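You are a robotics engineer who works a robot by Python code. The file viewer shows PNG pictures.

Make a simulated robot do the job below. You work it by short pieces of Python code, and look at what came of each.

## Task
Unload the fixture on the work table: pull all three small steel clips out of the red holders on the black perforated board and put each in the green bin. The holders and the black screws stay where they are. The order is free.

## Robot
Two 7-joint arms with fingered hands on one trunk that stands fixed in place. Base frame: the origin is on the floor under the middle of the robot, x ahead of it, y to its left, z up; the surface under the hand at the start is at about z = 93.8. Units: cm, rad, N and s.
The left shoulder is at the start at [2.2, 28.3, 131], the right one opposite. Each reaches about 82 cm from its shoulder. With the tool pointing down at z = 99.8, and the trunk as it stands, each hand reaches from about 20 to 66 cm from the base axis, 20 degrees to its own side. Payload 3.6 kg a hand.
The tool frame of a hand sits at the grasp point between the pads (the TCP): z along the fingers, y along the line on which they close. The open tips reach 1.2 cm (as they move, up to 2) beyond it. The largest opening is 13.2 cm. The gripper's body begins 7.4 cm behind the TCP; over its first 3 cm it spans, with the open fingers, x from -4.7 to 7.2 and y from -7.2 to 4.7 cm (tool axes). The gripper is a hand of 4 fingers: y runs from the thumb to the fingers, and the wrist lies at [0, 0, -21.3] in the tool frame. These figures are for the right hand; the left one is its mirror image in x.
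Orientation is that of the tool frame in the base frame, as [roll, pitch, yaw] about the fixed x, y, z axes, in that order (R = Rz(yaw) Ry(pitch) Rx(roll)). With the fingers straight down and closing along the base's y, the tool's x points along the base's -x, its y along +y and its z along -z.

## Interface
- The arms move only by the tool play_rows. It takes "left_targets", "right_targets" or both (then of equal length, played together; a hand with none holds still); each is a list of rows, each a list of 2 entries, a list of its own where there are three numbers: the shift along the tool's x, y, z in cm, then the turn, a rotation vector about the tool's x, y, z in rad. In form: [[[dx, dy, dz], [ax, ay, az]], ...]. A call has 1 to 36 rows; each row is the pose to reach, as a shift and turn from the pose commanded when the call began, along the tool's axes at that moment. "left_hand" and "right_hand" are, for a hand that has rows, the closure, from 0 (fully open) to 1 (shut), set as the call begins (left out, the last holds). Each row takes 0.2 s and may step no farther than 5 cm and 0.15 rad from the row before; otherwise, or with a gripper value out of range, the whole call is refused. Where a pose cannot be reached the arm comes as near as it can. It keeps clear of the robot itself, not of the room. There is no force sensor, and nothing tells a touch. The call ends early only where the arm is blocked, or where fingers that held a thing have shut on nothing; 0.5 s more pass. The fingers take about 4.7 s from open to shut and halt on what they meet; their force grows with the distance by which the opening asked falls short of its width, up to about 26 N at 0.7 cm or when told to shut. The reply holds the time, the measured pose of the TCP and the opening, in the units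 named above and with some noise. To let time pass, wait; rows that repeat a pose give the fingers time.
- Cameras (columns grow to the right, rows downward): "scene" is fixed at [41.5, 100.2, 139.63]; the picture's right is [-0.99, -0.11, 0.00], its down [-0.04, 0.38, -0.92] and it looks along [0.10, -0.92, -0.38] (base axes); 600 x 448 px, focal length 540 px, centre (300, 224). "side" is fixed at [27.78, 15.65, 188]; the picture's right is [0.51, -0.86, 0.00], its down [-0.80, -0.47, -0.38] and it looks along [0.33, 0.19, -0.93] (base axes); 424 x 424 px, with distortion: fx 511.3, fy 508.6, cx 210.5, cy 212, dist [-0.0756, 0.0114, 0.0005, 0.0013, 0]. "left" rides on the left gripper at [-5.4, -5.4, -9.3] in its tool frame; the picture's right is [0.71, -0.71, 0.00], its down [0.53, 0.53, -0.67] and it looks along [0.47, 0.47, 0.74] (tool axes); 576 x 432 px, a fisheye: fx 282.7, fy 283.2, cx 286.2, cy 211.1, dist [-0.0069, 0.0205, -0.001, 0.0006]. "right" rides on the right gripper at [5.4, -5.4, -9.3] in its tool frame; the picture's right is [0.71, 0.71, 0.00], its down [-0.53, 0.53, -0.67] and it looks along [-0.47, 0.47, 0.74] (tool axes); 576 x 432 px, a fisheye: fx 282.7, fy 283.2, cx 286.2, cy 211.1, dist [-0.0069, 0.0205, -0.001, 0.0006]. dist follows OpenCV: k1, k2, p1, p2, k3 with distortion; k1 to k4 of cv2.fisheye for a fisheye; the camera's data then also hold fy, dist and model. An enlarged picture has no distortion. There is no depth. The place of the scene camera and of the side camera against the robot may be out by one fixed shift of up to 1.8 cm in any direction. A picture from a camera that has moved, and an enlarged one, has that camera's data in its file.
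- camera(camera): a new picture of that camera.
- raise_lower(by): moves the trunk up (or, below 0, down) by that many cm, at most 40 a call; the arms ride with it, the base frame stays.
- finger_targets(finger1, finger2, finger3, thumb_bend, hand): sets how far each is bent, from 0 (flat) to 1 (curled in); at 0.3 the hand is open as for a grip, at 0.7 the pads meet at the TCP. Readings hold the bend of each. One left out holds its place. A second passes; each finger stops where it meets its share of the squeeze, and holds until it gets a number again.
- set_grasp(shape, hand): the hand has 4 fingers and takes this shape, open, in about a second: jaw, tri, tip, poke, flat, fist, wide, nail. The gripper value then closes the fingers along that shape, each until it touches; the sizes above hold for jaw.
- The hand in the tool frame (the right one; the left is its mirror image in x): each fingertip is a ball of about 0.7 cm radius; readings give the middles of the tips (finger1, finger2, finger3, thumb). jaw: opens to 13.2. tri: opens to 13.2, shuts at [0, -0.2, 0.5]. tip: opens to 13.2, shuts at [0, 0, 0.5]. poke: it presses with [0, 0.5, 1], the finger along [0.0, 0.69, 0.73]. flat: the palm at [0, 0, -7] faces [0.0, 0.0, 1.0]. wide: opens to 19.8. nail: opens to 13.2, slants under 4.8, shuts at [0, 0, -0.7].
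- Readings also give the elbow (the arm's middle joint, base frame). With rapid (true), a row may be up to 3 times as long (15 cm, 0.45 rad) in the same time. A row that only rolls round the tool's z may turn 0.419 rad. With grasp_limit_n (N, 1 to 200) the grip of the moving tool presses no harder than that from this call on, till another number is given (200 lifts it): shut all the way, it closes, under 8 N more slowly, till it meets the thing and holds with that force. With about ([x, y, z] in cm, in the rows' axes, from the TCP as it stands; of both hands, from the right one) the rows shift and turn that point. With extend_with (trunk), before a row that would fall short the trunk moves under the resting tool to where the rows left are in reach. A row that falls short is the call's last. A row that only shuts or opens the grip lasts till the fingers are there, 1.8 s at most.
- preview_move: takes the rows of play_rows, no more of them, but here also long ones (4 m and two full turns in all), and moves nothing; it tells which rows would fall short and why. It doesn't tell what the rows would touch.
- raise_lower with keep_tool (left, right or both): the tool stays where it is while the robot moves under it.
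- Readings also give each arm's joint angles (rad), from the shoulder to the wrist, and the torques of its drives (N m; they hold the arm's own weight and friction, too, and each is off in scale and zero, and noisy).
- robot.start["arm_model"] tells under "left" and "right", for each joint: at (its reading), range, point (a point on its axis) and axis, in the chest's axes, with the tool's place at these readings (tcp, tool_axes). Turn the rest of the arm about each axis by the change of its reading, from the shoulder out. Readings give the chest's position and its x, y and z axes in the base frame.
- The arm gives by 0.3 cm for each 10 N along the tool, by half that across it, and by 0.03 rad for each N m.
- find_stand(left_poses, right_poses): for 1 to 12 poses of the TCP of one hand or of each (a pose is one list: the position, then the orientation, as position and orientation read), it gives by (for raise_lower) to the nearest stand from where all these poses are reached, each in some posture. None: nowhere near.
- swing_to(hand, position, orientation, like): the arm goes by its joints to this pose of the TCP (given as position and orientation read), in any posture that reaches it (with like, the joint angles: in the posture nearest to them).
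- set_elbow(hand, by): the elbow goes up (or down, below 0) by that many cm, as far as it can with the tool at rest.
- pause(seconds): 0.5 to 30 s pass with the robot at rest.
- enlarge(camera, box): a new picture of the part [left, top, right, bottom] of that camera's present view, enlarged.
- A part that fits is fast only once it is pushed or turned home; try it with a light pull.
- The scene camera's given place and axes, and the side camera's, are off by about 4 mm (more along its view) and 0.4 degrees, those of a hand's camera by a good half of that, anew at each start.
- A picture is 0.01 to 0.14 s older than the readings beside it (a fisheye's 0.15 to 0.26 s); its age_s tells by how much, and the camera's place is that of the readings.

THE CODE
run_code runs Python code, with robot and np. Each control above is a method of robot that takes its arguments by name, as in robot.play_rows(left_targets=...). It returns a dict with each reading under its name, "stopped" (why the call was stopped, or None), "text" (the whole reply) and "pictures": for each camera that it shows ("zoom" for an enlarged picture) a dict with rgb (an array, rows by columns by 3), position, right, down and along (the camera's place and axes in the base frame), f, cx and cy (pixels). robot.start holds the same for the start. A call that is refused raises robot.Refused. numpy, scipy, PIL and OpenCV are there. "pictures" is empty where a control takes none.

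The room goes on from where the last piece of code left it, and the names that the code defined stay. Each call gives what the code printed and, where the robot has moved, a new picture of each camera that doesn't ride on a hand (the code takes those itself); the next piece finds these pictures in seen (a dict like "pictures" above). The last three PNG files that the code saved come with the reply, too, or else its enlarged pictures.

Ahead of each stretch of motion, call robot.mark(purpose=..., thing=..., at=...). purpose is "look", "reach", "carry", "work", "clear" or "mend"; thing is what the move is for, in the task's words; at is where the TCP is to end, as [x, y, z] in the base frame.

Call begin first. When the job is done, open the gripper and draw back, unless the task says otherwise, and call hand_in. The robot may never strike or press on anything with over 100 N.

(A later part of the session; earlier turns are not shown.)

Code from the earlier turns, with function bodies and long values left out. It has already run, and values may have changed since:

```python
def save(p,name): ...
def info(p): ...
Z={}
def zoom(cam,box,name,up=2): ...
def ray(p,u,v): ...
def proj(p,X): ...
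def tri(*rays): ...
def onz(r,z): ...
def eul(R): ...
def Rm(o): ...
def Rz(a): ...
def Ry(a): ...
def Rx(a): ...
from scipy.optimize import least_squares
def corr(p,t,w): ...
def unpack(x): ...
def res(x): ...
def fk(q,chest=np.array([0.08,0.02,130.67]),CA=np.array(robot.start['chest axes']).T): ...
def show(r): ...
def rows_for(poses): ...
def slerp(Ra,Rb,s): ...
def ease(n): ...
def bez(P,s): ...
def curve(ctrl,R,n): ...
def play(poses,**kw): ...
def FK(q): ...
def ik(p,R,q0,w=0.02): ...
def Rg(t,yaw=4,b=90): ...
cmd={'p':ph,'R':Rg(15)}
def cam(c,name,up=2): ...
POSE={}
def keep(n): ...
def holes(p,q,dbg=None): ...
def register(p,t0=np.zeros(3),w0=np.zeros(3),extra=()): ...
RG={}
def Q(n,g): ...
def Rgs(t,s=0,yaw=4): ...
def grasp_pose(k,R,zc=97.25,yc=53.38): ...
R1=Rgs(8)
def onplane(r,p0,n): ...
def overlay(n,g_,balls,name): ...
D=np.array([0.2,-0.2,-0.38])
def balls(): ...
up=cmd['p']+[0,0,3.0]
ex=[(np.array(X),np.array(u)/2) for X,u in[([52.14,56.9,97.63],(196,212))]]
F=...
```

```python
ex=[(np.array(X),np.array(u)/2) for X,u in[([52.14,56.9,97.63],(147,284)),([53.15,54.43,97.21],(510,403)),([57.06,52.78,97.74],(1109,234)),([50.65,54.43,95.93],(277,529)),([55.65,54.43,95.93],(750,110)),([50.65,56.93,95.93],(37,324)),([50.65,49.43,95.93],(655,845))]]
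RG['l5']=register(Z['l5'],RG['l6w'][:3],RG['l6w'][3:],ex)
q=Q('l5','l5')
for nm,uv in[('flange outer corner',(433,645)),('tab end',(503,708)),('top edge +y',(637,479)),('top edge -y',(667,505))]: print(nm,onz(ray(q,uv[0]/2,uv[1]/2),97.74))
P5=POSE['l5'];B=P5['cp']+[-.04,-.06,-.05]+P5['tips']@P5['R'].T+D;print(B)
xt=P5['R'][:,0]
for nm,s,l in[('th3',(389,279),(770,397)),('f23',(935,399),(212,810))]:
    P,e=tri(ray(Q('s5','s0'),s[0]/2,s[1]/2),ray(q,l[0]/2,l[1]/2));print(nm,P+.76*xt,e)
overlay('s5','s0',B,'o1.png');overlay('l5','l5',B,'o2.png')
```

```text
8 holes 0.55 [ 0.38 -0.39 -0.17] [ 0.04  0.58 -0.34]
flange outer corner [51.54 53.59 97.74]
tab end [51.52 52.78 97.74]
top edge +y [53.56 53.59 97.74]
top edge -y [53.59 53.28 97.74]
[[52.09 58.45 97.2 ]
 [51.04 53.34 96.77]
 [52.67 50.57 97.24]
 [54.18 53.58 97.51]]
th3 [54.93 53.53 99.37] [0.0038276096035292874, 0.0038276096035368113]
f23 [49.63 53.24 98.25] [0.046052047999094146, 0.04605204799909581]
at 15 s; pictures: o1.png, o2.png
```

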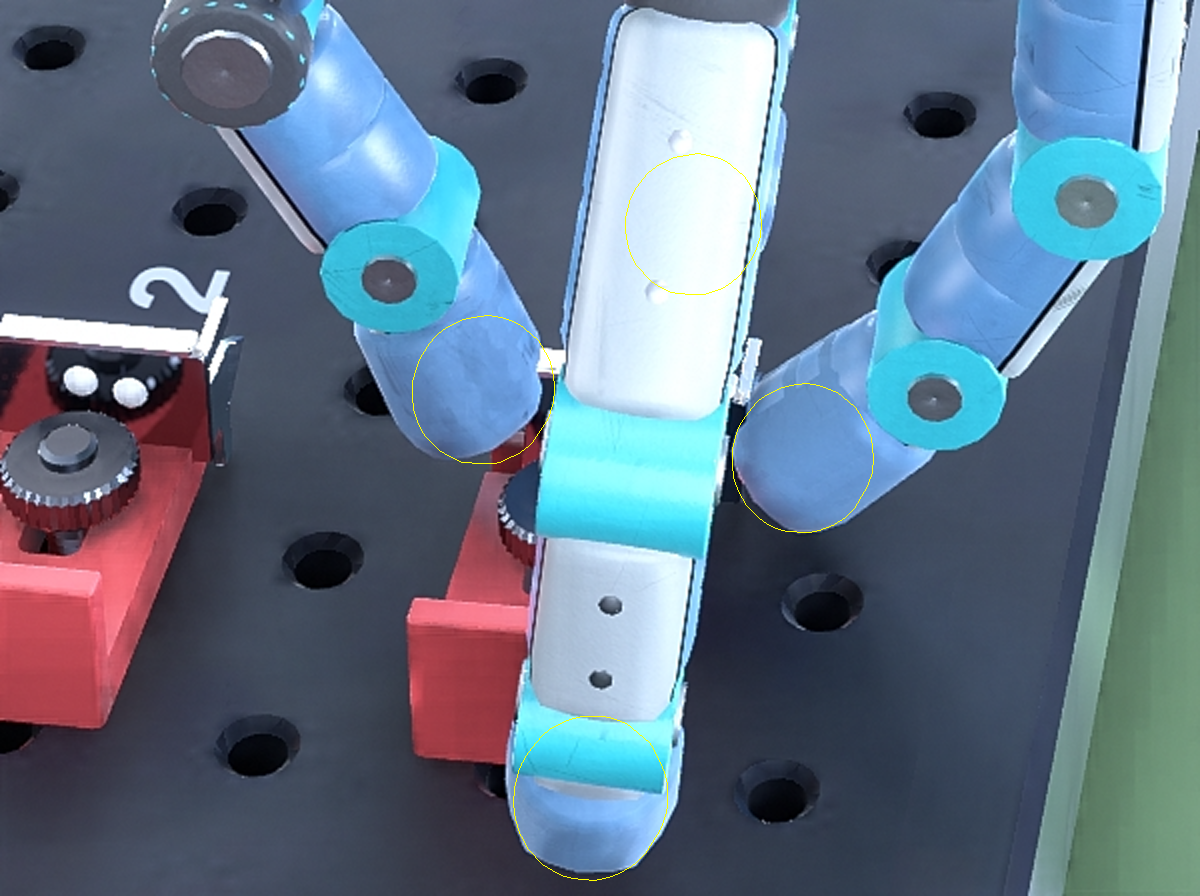

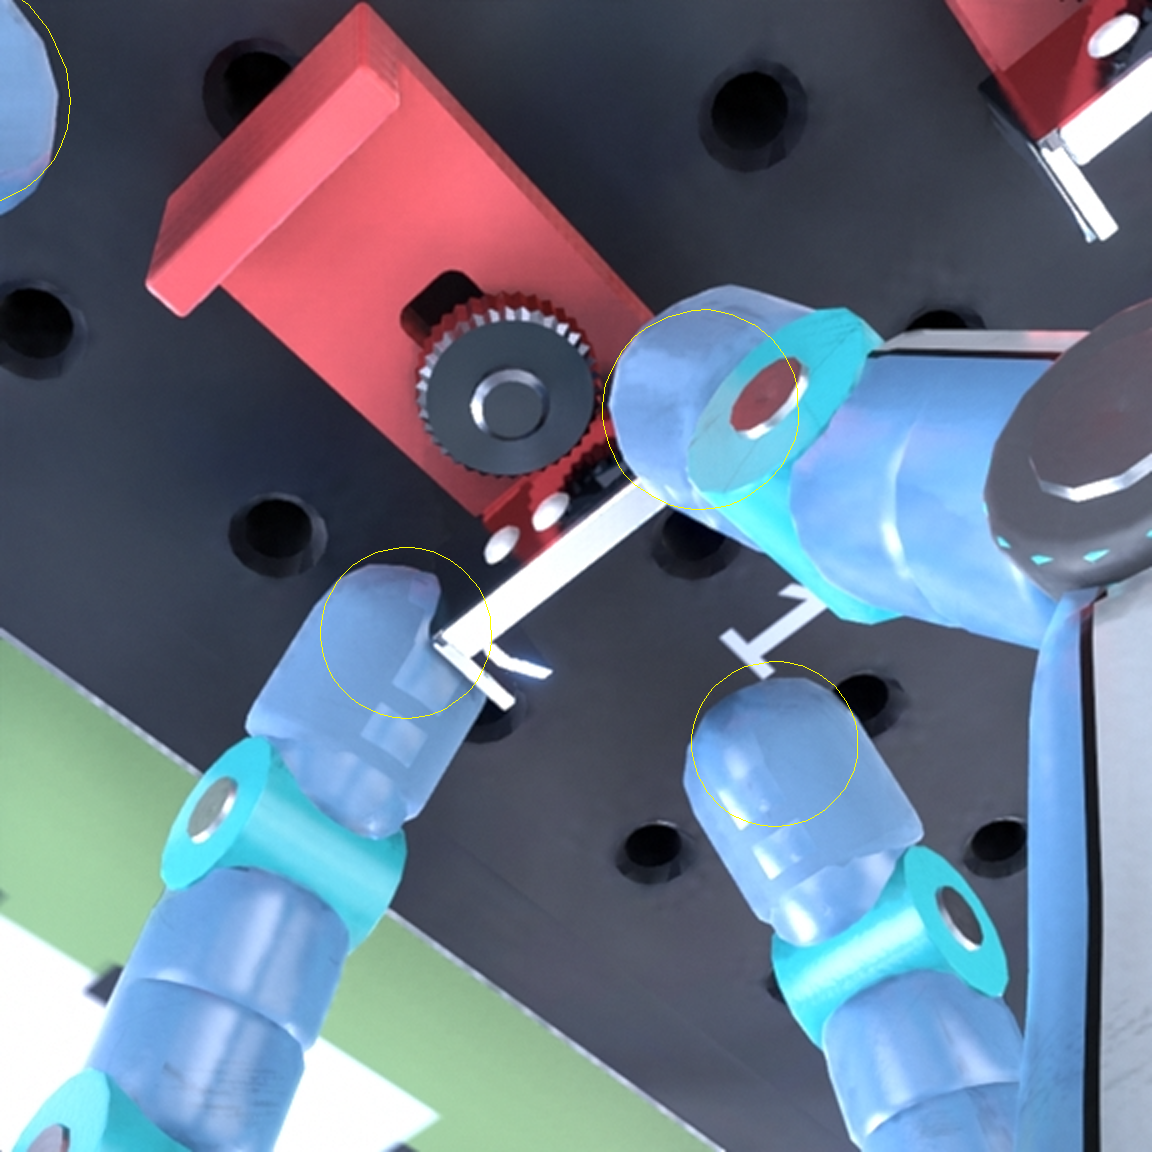

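```python
def sym_pose(c,R): return np.array(c)-D-R@np.array([0,0,0.5])
Ru=Rgs(0,0,14.5);g=sym_pose([53.08,53.9,97.07],Ru);print(g)
robot.mark(purpose='mend',thing='steel clip 1, lying on its holder',at=g.tolist())
r=robot.set_grasp(shape='tip',hand='left');show(r)
r=play(curve([g+[0,0,1.9]],Ru,16),left_hand=0.76,grasp_limit_n=6);print(balls())
zoom('left',[190,80,390,280],'l8');keep('l8')
zoom('scene',[195,360,295,440],'s8')
zoom('side',[75,150,145,220],'d8')
```

```text
[52.88 54.1  97.95]
{'stopped': None, 't': 15.9, 'left_position': [52.15, 53.56, 101.07], 'left_orientation': [-3.002, 0.002, -1.498], 'left_finger_gap': 12.52, 'left_bend': [0.06, 0.31, 0.13, 0.32], 'left_fingertips': [[-9.43, 0.05, -0.9], [0.0, 7.08, 0.68], [8.85, 0.02, -0.28], [-0.01, -7.13, 0.55]], 'left_joint angles': [1.066, 1.361, -0.93, 1.283, -1.592, 1.487, 0.227], 'left_joint torques': [7.54, 7.28, 5.91, 0.22, -0.09, -0.25, -0.06], 'left_elbow': [19.94, 55.04, 120.85], 'chest position': [0.43, -0.03, 118.81]}
{'stopped': None, 't': 19.3, 'left_position': [52.87, 54.08, 99.83], 'left_orientation': [-3.14, 0.003, -1.32], 'left_finger_gap': 3.1, 'left_bend': [0.05, 0.6, 0.07, 0.61], 'left_fingertips': [[-9.56, 0.0, -1.05], [-0.06, 2.34, 0.54], [9.31, 0.05, -0.72], [-0.05, -2.29, 0.58]], 'left_joint angles': [1.152, 1.22, -0.984, 1.03, -1.614, 1.618, 0.291], 'left_joint torques': [8.8, 6.77, 5.04, 0.31, -0.09, -0.16, -0.1], 'left_elbow': [24.36, 52.16, 119.96], 'chest position': [0.43, -0.03, 118.81]}
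cmd [52.88 54.1  99.85] err [-0.01 -0.02 -0.02] [ 0.19 -0.05 -0.13]
[[ 50.7   63.14 100.53]
 [ 50.79  53.36  98.91]
 [ 55.33  44.85 100.14]
 [ 55.28  54.5   98.87]]
l8 2.55 times; it has an f, cx and cy of its own (576, 576, 3) 719.9 275.8 383.3
s8 5.60 times; it has an f, cx and cy of its own (448, 600, 3) 3026.0 608.0 -761.6
d8 5.98 times; it has an f, cx and cy of its own (424, 424, 3) 3057.9 816.3 375.6
at 19 s; pictures: scene, side, l8.png, s8.png, d8.png
```

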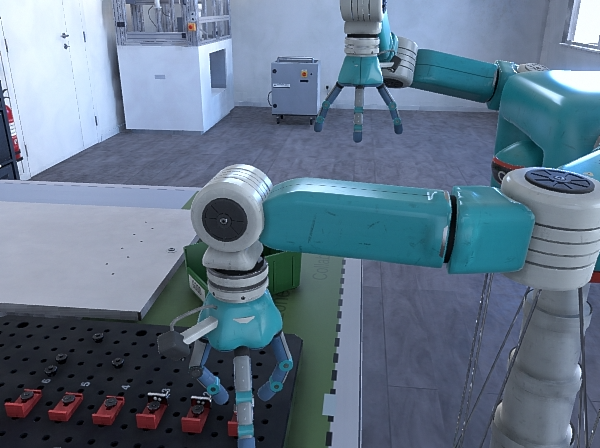

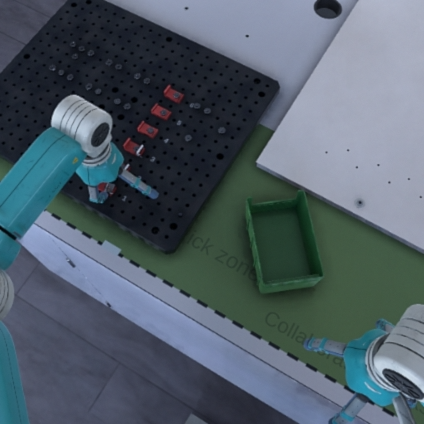

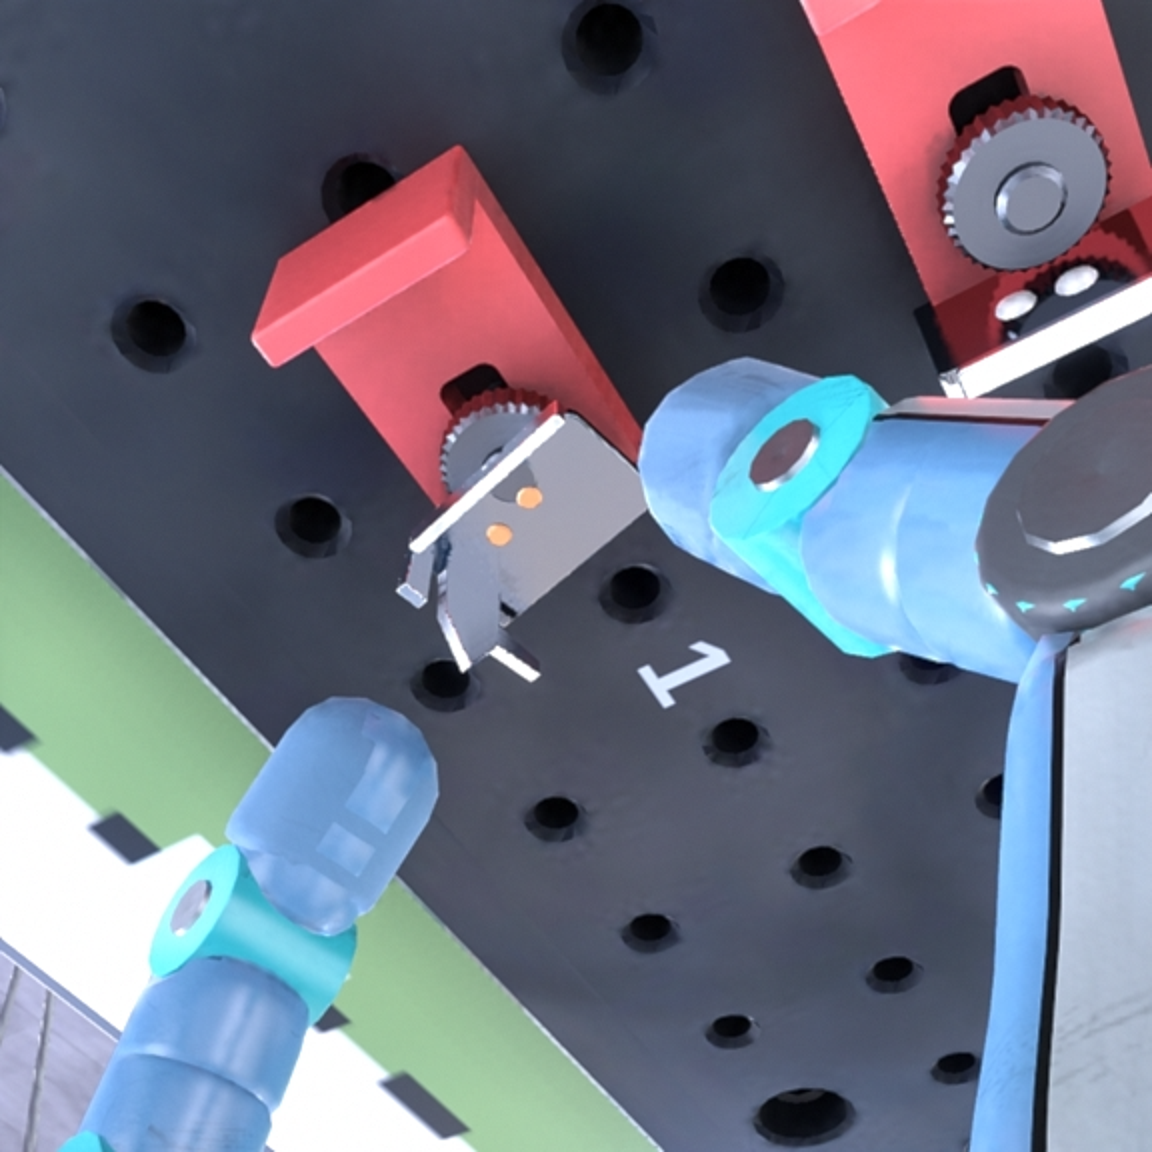

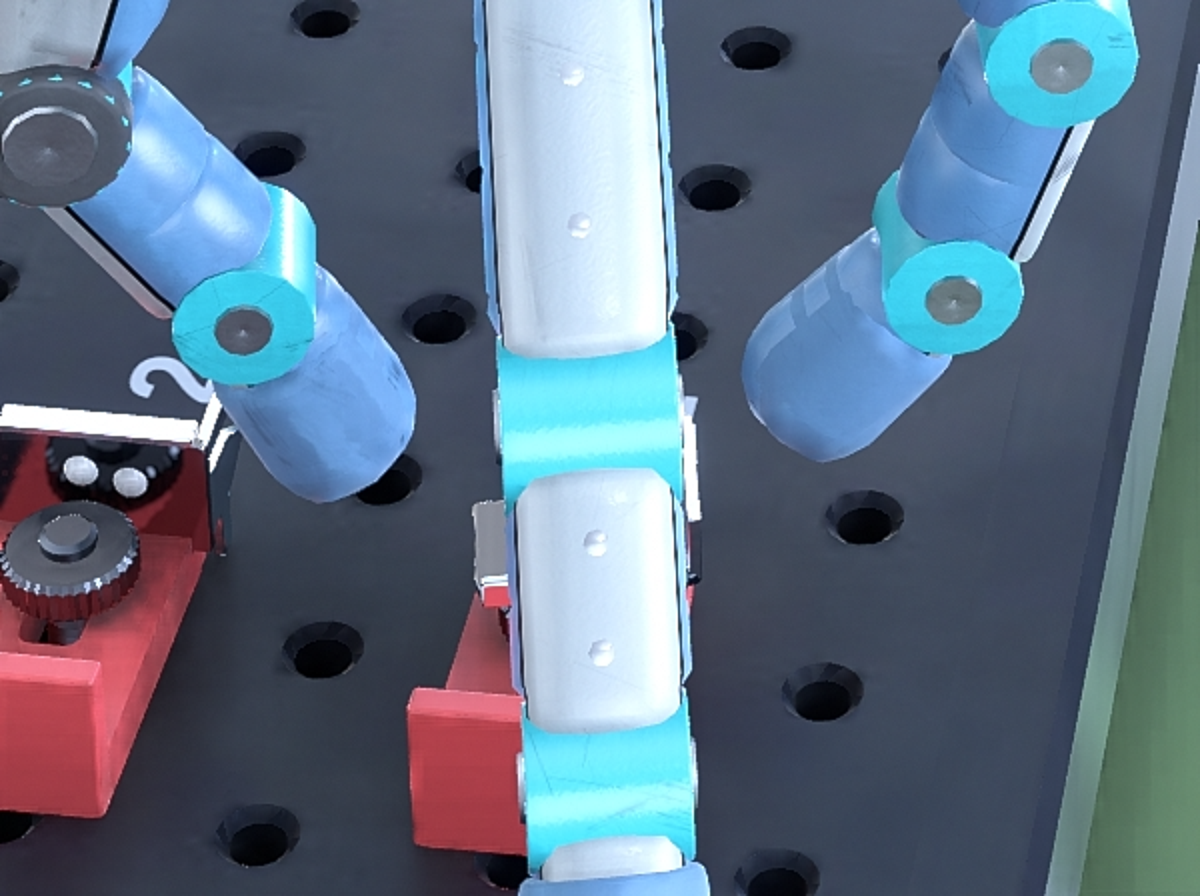

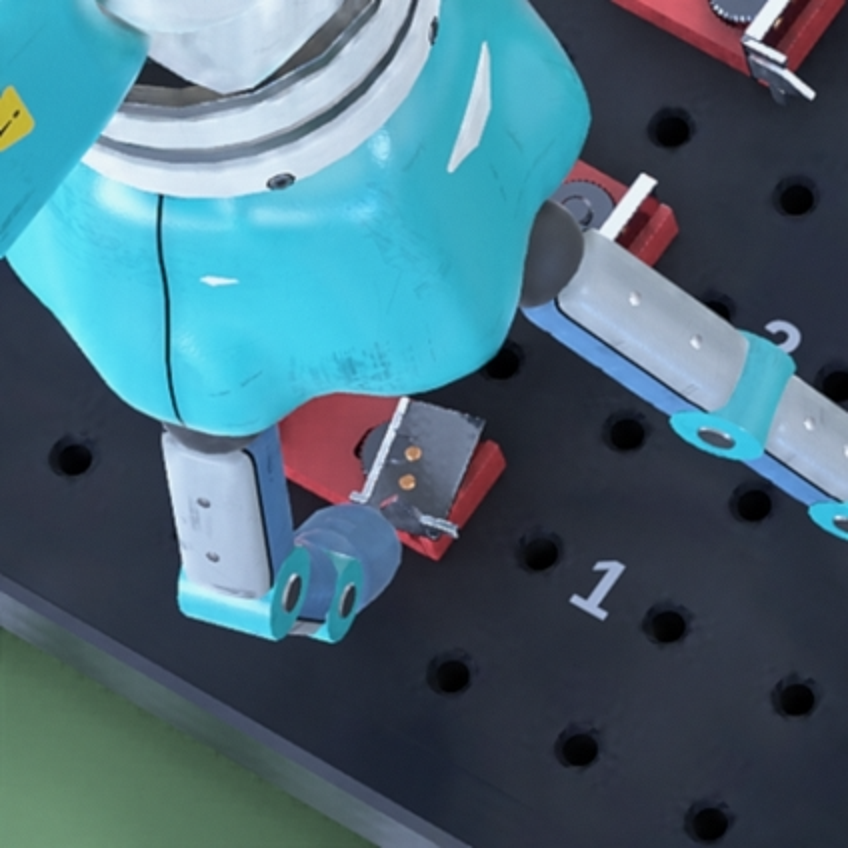

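```python
RG['l8']=register(Z['l8'],RG['l6w'][:3],RG['l6w'][3:],[(np.array([58.15,54.43,97.21]),np.array([1031,200])/2),(np.array([52.14,56.9,97.63]),np.array([252,337])/2)])
def capfit(ns,nl,nd,caps):
    Rt=POSE[nl]['R'];pt=POSE[nl]['p'];xt=Rt[:,0];J={}
    for k,(s,l,d) in caps.items():
        def f(x):
            Jc,w=x[:3],x[3];o=[proj(Q(ns,'s0'),Jc-w*xt)[0]-np.array(s)/2,[(w-.76)/.05]]
            if l:o.append(proj(Q(nl,nl),Jc-w*xt)[0]-np.array(l)/2)
            if d:o.append(proj(Q(nd,'d2'),Jc+w*xt)[0]-np.array(d)/2)
            return np.concatenate(o)
        s_=least_squares(f,np.r_[pt,.8]);J[k]=s_.x[:3];print(k,s_.x,s_.fun,'tool',Rt.T@(s_.x[:3]-pt-D))
    return J
J=capfit('s8','l8','d8',{'th3':((243,330),(784,454),None),'f23':((953,299),(190,908),(347,601)),'f22':((1061,66),None,(292,593))})
print((J['th3']+J['f23'])/2)
for k,v in {'c -y+x':[('l7',903,198),('d8',485,420),('s7',349,447)],'c+y+x':[('l8',569,413),('d8',412,401)],'lip':[('l8',560,417),('d8',404,399)],'tab':[('l8',402,590),('d8',352,495)]}.items():
    print(k,*tri(*[ray(Q(n,{'l7':'l6w','l8':'l8','s7':'s0','d8':'d2'}[n]),a/2,b/2) for n,a,b in v]))
overlay('s8','s0',balls(),'o1.png')
```

```text
9 holes 0.14 [ 0.2  -0.31  0.02] [ 0.06  0.15 -0.3 ]
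th3 [ 56.12  54.59 100.62   0.76] [ 1.85 -1.42  0.    0.51 -1.56] tool [ 0.06 -3.13 -1.16]
f23 [ 49.6   53.01 100.3    0.73] [ 1.02 -1.5  -0.53 -0.13 -1.67  0.32 -0.53] tool [-0.03  3.58 -0.86]
f22 [ 48.6   52.75 102.88   0.76] [-0.04 -0.01  0.07 -0.04  0.06] tool [-0.02  4.61 -3.44]
[ 52.86  53.8  100.46]
c -y+x [54.28 53.54 97.19] [0.03265522860647964, 0.018224779060973962, 0.02261337625542519]
c+y+x [53.96 54.73 97.24] [0.0037313263914467228, 0.003731326391449719]
lip [53.89 54.8  97.36] [0.00707331392195175, 0.007073313921951243]
tab [51.9  54.29 97.96] [0.008744839922780655, 0.008744839922784327]
at 19 s; pictures: o1.png
```

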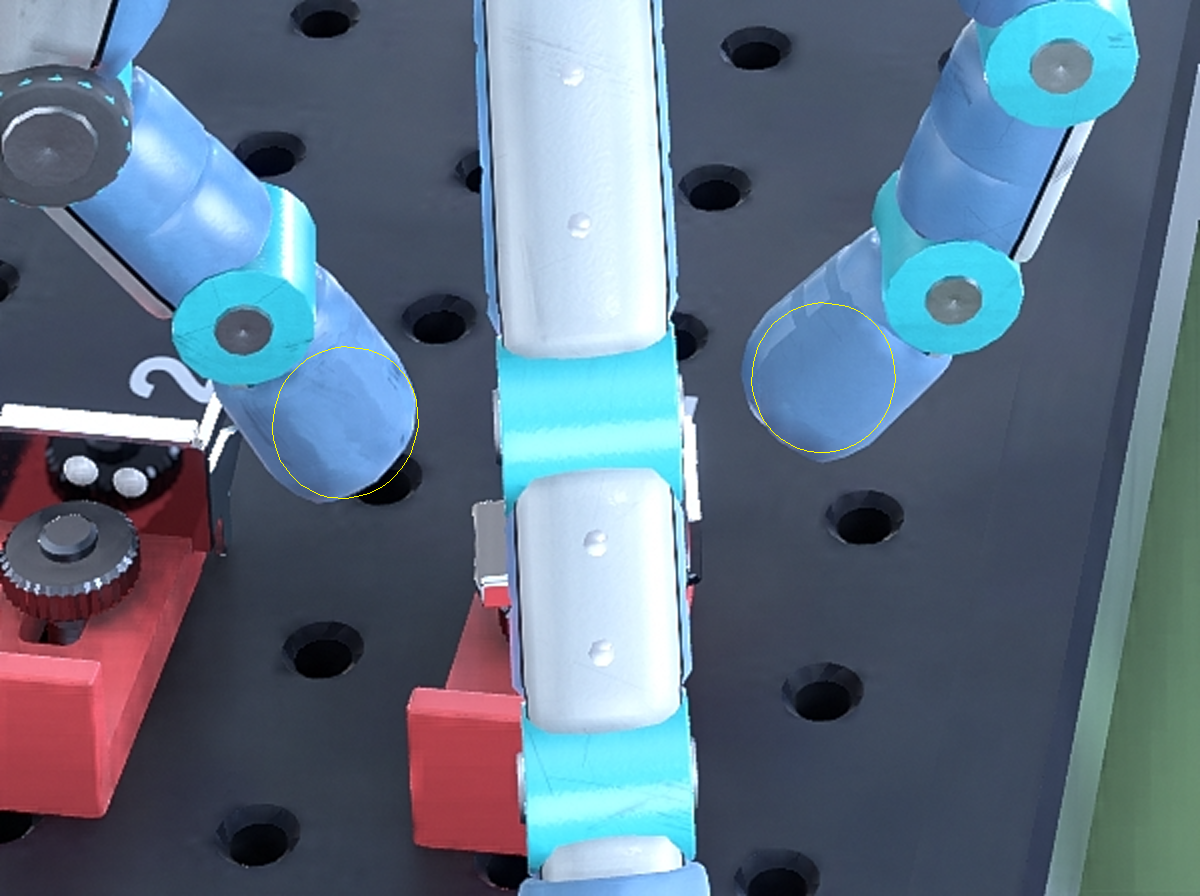

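```python
r=play(curve([cmd['p']+[0,0,-1.83]],Ru,4));print(balls())
b=balls()
if 96.92<(b[1,2]+b[3,2])/2<97.2:
    r=play([(cmd['p'],cmd['R'])],left_hand=1.0,grasp_limit_n=6);print(balls())
zoom('left',[200,100,380,280],'l9');keep('l9')
zoom('scene',[195,368,295,448],'s9')
zoom('side',[85,160,135,210],'d9')
```

```text
{'stopped': None, 't': 20.5, 'left_position': [52.93, 54.18, 97.96], 'left_orientation': [-3.14, 0.003, -1.322], 'left_finger_gap': 3.1, 'left_bend': [0.05, 0.6, 0.07, 0.61], 'left_fingertips': [[-9.56, 0.0, -1.05], [-0.06, 2.34, 0.54], [9.31, 0.05, -0.72], [-0.05, -2.29, 0.58]], 'left_joint angles': [1.124, 1.21, -0.99, 1.026, -1.618, 1.585, 0.29], 'left_joint torques': [8.14, 7.42, 5.17, 0.57, -0.04, -0.17, -0.06], 'left_elbow': [23.75, 52.2, 119.24], 'chest position': [0.43, -0.03, 118.81]}
cmd [52.88 54.1  98.02] err [ 0.05  0.08 -0.06] [ 0.19 -0.05 -0.25]
[[50.78 63.24 98.66]
 [50.85 53.46 97.04]
 [55.37 44.94 98.27]
 [55.34 54.59 97.  ]]
{'stopped': None, 't': 21.8, 'left_position': [52.9, 54.19, 98.14], 'left_orientation': [-3.138, 0.001, -1.322], 'left_finger_gap': 1.81, 'left_bend': [0.12, 0.65, 0.14, 0.65], 'left_fingertips': [[-9.16, -0.02, -0.45], [0.06, 1.5, 0.45], [8.62, 0.03, -0.14], [0.0, -1.36, 0.56]], 'left_joint angles': [1.126, 1.211, -0.988, 1.026, -1.618, 1.585, 0.29], 'left_joint torques': [7.92, 6.93, 4.56, 0.61, -0.1, -0.1, -0.04], 'left_elbow': [23.78, 52.64, 119.37], 'chest position': [0.41, -0.06, 118.82]}
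cmd [52.88 54.1  98.02] err [0.02 0.09 0.12] [ 0.11 -0.19 -0.25]
[[50.86 62.87 98.22]
 [51.66 53.56 97.3 ]
 [55.19 45.63 97.89]
 [54.42 54.33 97.2 ]]
l9 2.92 times; it has an f, cx and cy of its own (576, 576, 3) 825.4 274.7 359.3
s9 5.60 times; it has an f, cx and cy of its own (448, 600, 3) 3026.0 608.0 -806.4
d9 8.37 times; it has an f, cx and cy of its own (424, 424, 3) 4281.0 1057.4 440.7
at 22 s; pictures: scene, side, l9.png, s9.png, d9.png
```

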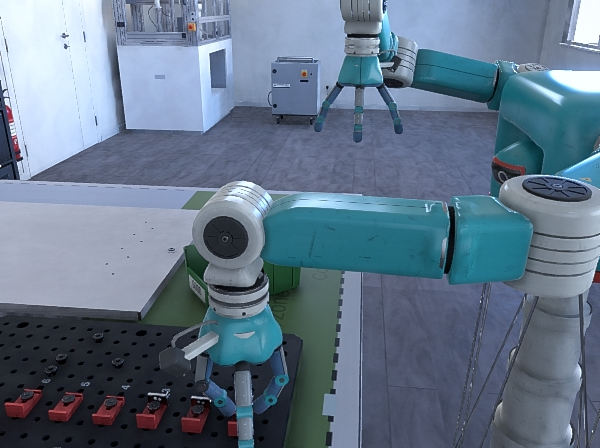

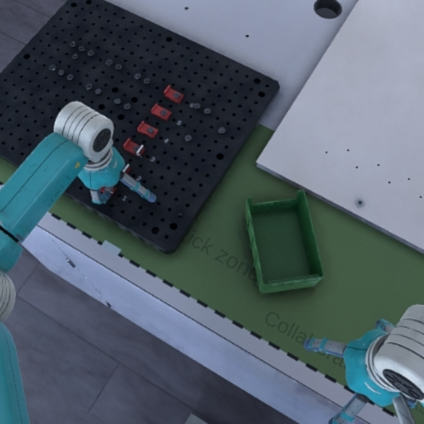

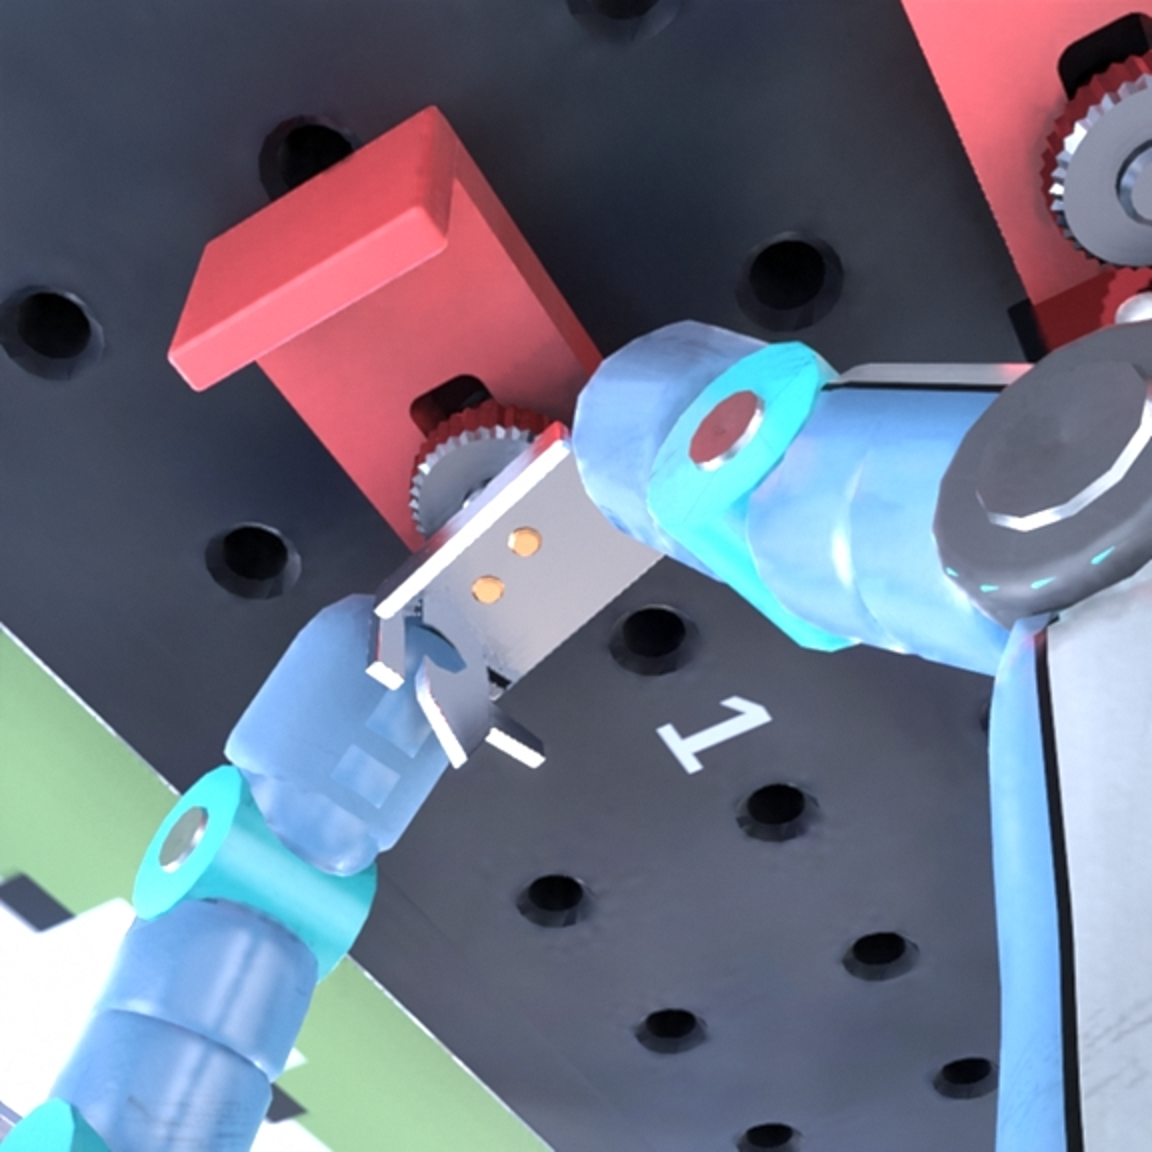

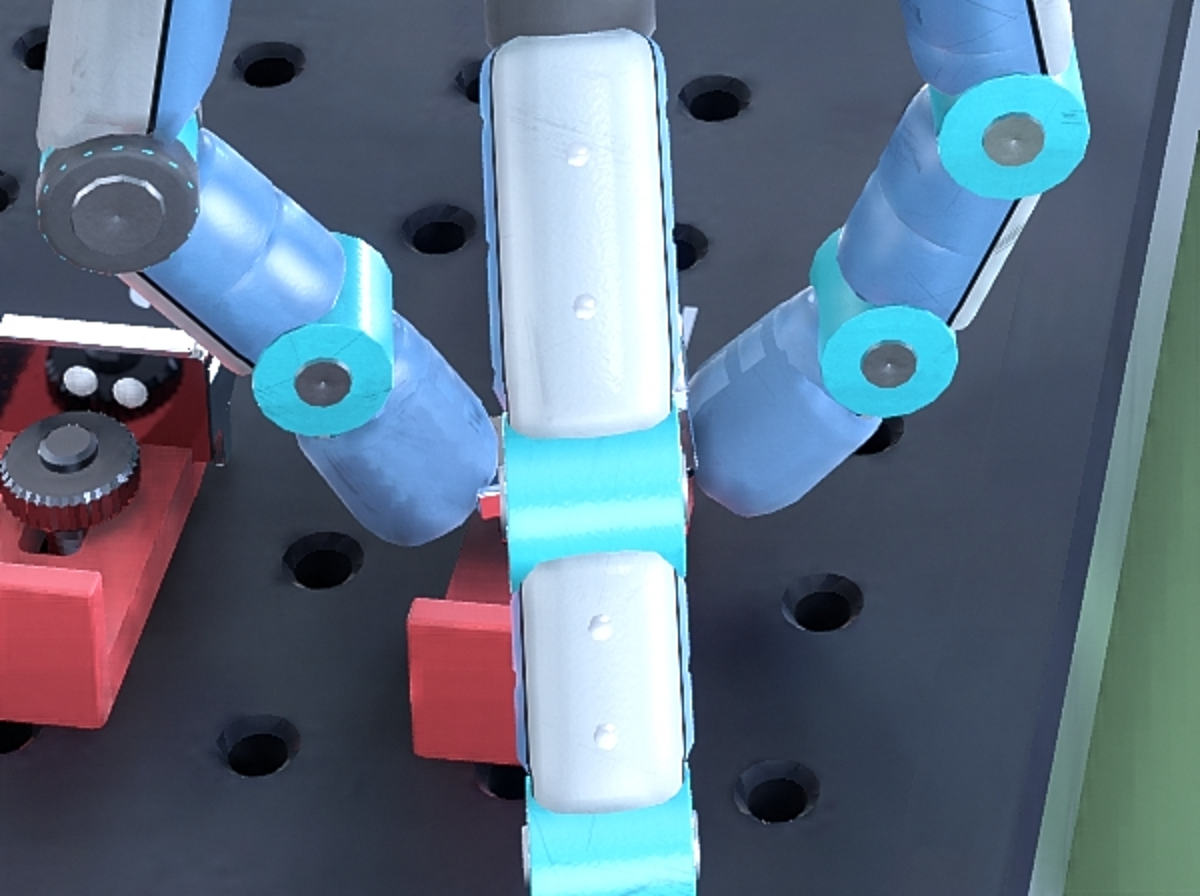

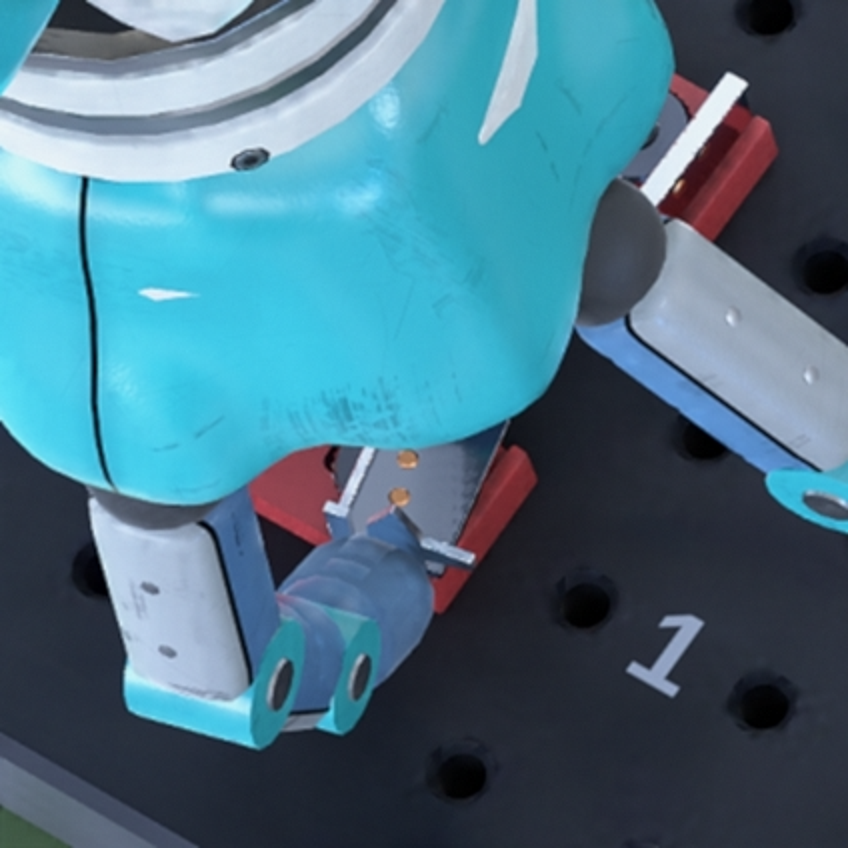

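```python
up=cmd['p']+[0,0,2.0]
robot.mark(purpose='mend',thing='steel clip 1, lift off its holder',at=up.tolist())
r=play(curve([up],Ru,5));print(balls())
zoom('left',[200,100,380,280],'l10');keep('l10')
zoom('scene',[195,360,295,440],'s10')
zoom('side',[85,160,135,210],'d10')
```

```text
{'stopped': None, 't': 23.3, 'left_position': [52.78, 54.21, 99.98], 'left_orientation': [-3.14, 0.003, -1.322], 'left_finger_gap': 1.07, 'left_bend': [0.23, 0.71, 0.15, 0.67], 'left_fingertips': [[-7.95, -0.01, 0.06], [0.07, 0.77, 0.18], [8.61, 0.02, -0.1], [0.05, -0.73, 0.34]], 'left_joint angles': [1.157, 1.223, -0.984, 1.026, -1.613, 1.623, 0.288], 'left_joint torques': [8.99, 7.01, 5.2, 0.33, -0.03, -0.08, -0.12], 'left_elbow': [24.17, 52.07, 119.96], 'chest position': [0.44, -0.03, 118.81]}
cmd [ 52.88  54.1  100.02] err [-0.1   0.11 -0.04] [ 0.19 -0.05 -0.25]
[[51.03 61.72 99.56]
 [52.25 53.75 99.42]
 [55.08 45.66 99.67]
 [53.7  54.14 99.26]]
l10 2.92 times; it has an f, cx and cy of its own (576, 576, 3) 825.4 274.7 359.3
s10 5.60 times; it has an f, cx and cy of its own (448, 600, 3) 3026.0 608.0 -761.6
d10 8.37 times; it has an f, cx and cy of its own (424, 424, 3) 4281.0 1057.4 440.7
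at 23 s; pictures: scene, side, l10.png, s10.png, d10.png
```

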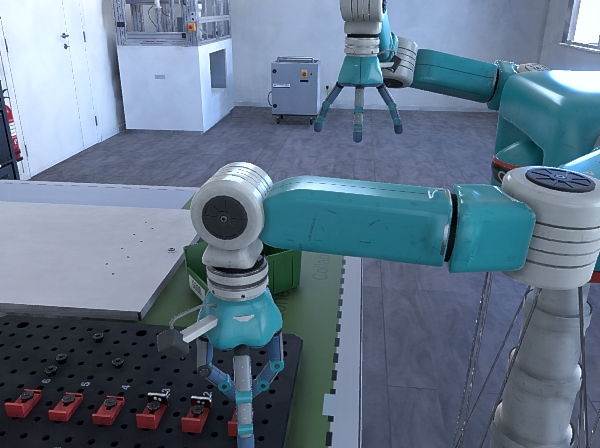

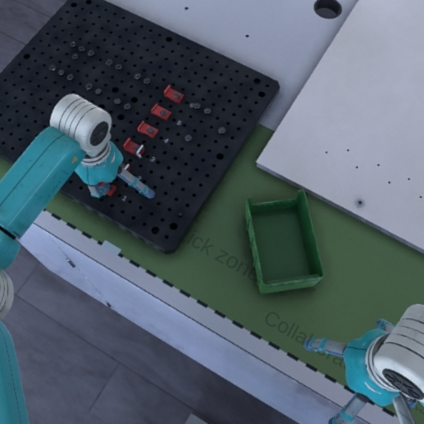

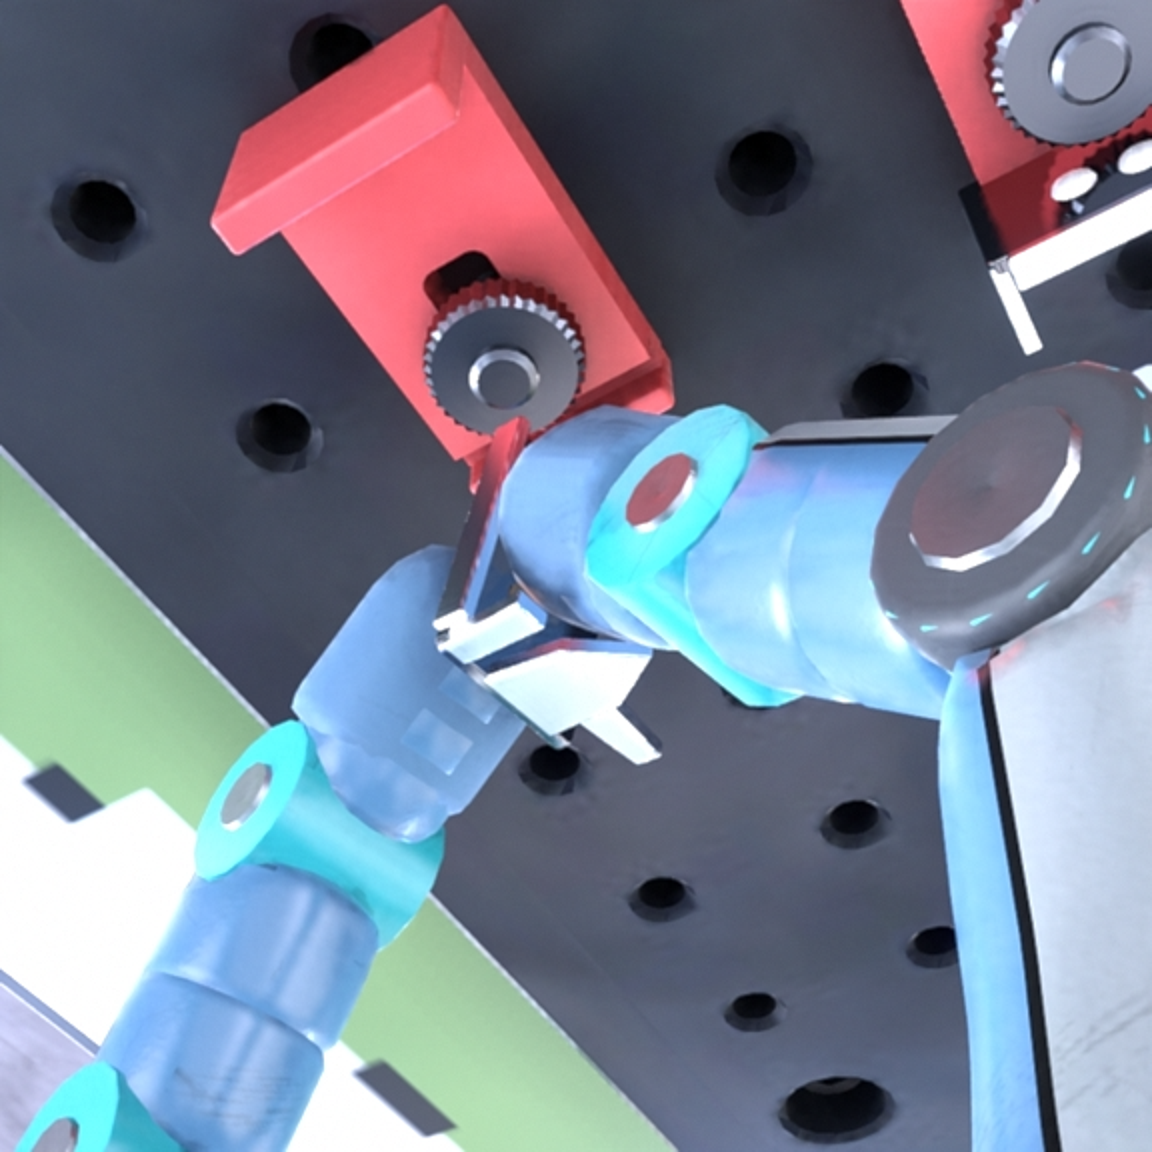

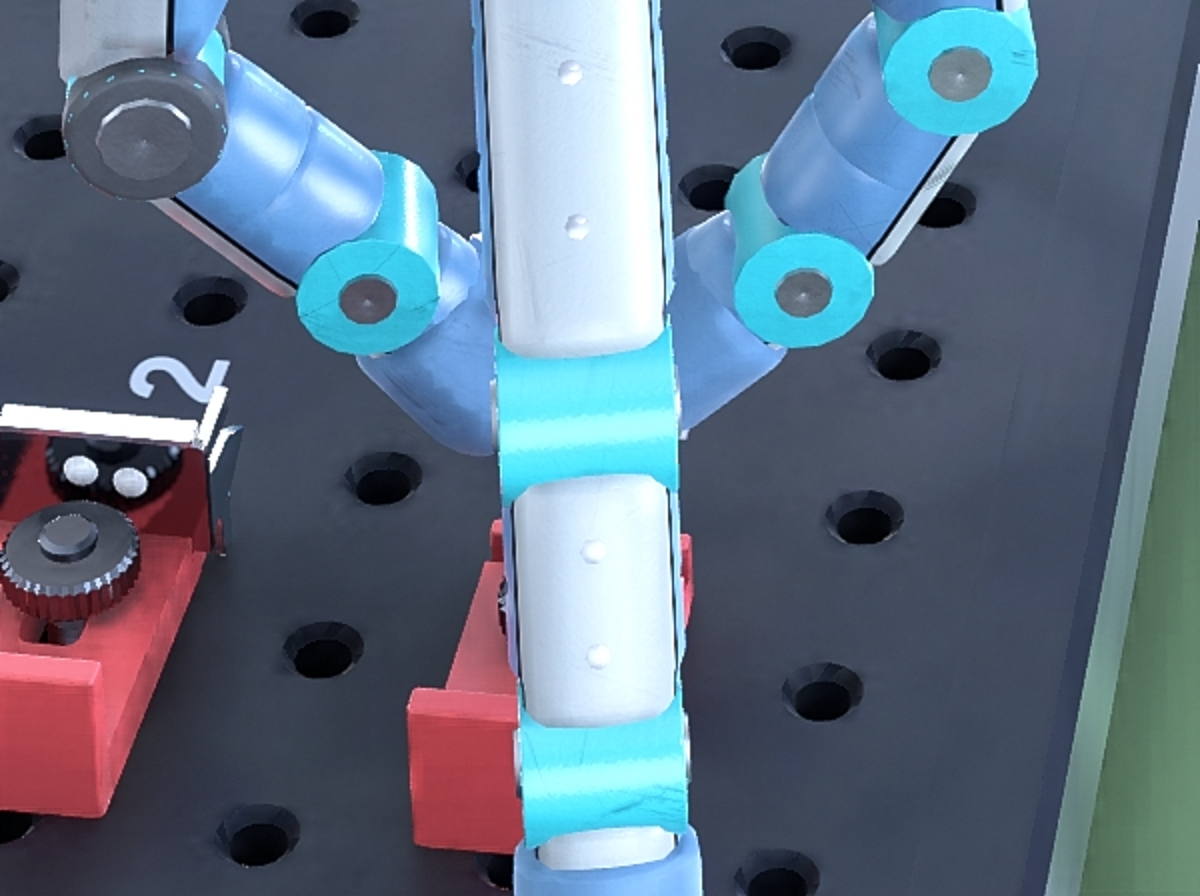

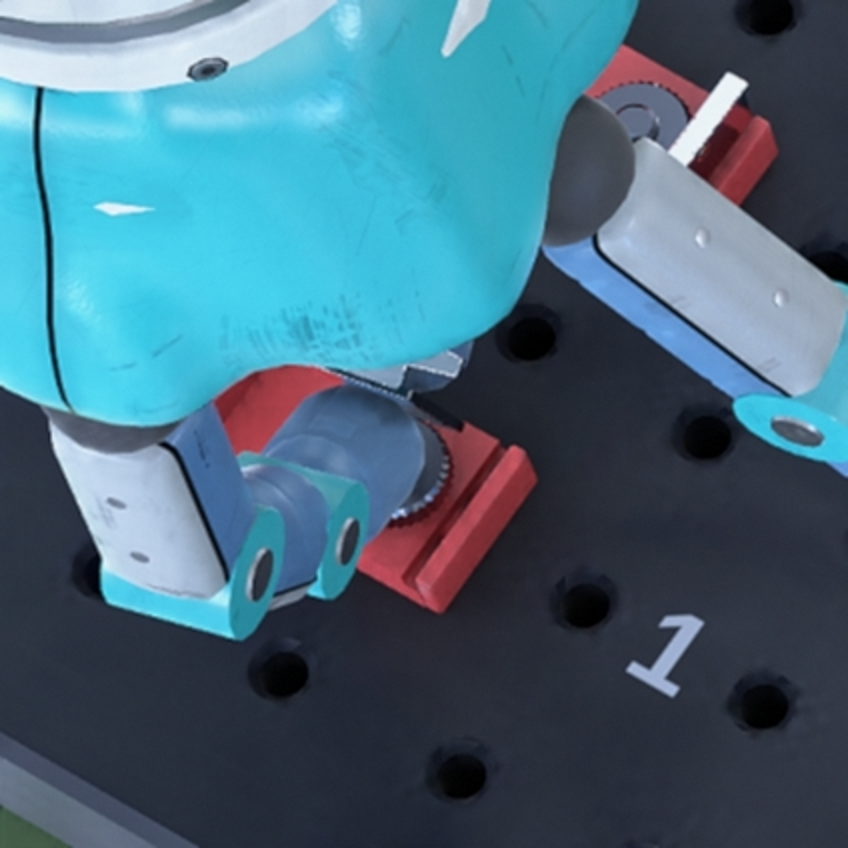

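```python
Rb=Rgs(0,0,39.2);pb=np.array([58.9,19.45,103.5])
poses=curve([[53,53,107],[58.5,22,108],pb],Rb,16)
pv=robot.preview_move(left_targets=rows_for(poses))['text'];print(pv)
if pv.startswith('every'):
    robot.mark(purpose='carry',thing='steel clip 1 to the green bin',at=[58.9,19.45,98.3])
    r=play(poses)
    cam('left','Lb');keep('Lb')
    zoom('scene',[160,195,330,320],'sb1')
    zoom('side',[225,175,350,300],'db1')
```

```text
every row is in reach
left fingertips at the last pose, as now bent (base frame): [[53.8, 25.7, 103.4], [58.4, 19.0, 103.3], [64.3, 12.8, 103.6], [59.4, 19.9, 103.2]]
{'stopped': None, 't': 27.2, 'left_position': [58.78, 19.39, 103.66], 'left_orientation': [3.141, 0.002, -0.885], 'left_finger_gap': 0.78, 'left_bend': [0.28, 0.71, 0.17, 0.68], 'left_fingertips': [[-7.5, 0.08, 0.41], [0.0, 0.62, 0.3], [8.54, 0.02, -0.02], [-0.01, -0.6, 0.3]], 'left_joint angles': [1.475, 0.621, -1.063, 1.031, -1.677, 1.726, 1.374], 'left_joint torques': [11.27, 4.87, 5.05, 1.02, -0.06, -0.08, -0.09], 'left_elbow': [34.86, 35.19, 121.19], 'chest position': [0.44, -0.03, 118.81]}
cmd [ 58.9   19.45 103.5 ] err [-0.12 -0.06  0.16] [0.07 0.1  0.09]
sb1 3.53 times; it has an f, cx and cy of its own (448, 600, 3) 1907.2 494.1 105.8
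db1 3.35 times; it has an f, cx and cy of its own (424, 424, 3) 1714.1 -47.8 125.3
at 27 s; pictures: scene, side, Lb.png, sb1.png, db1.png
```

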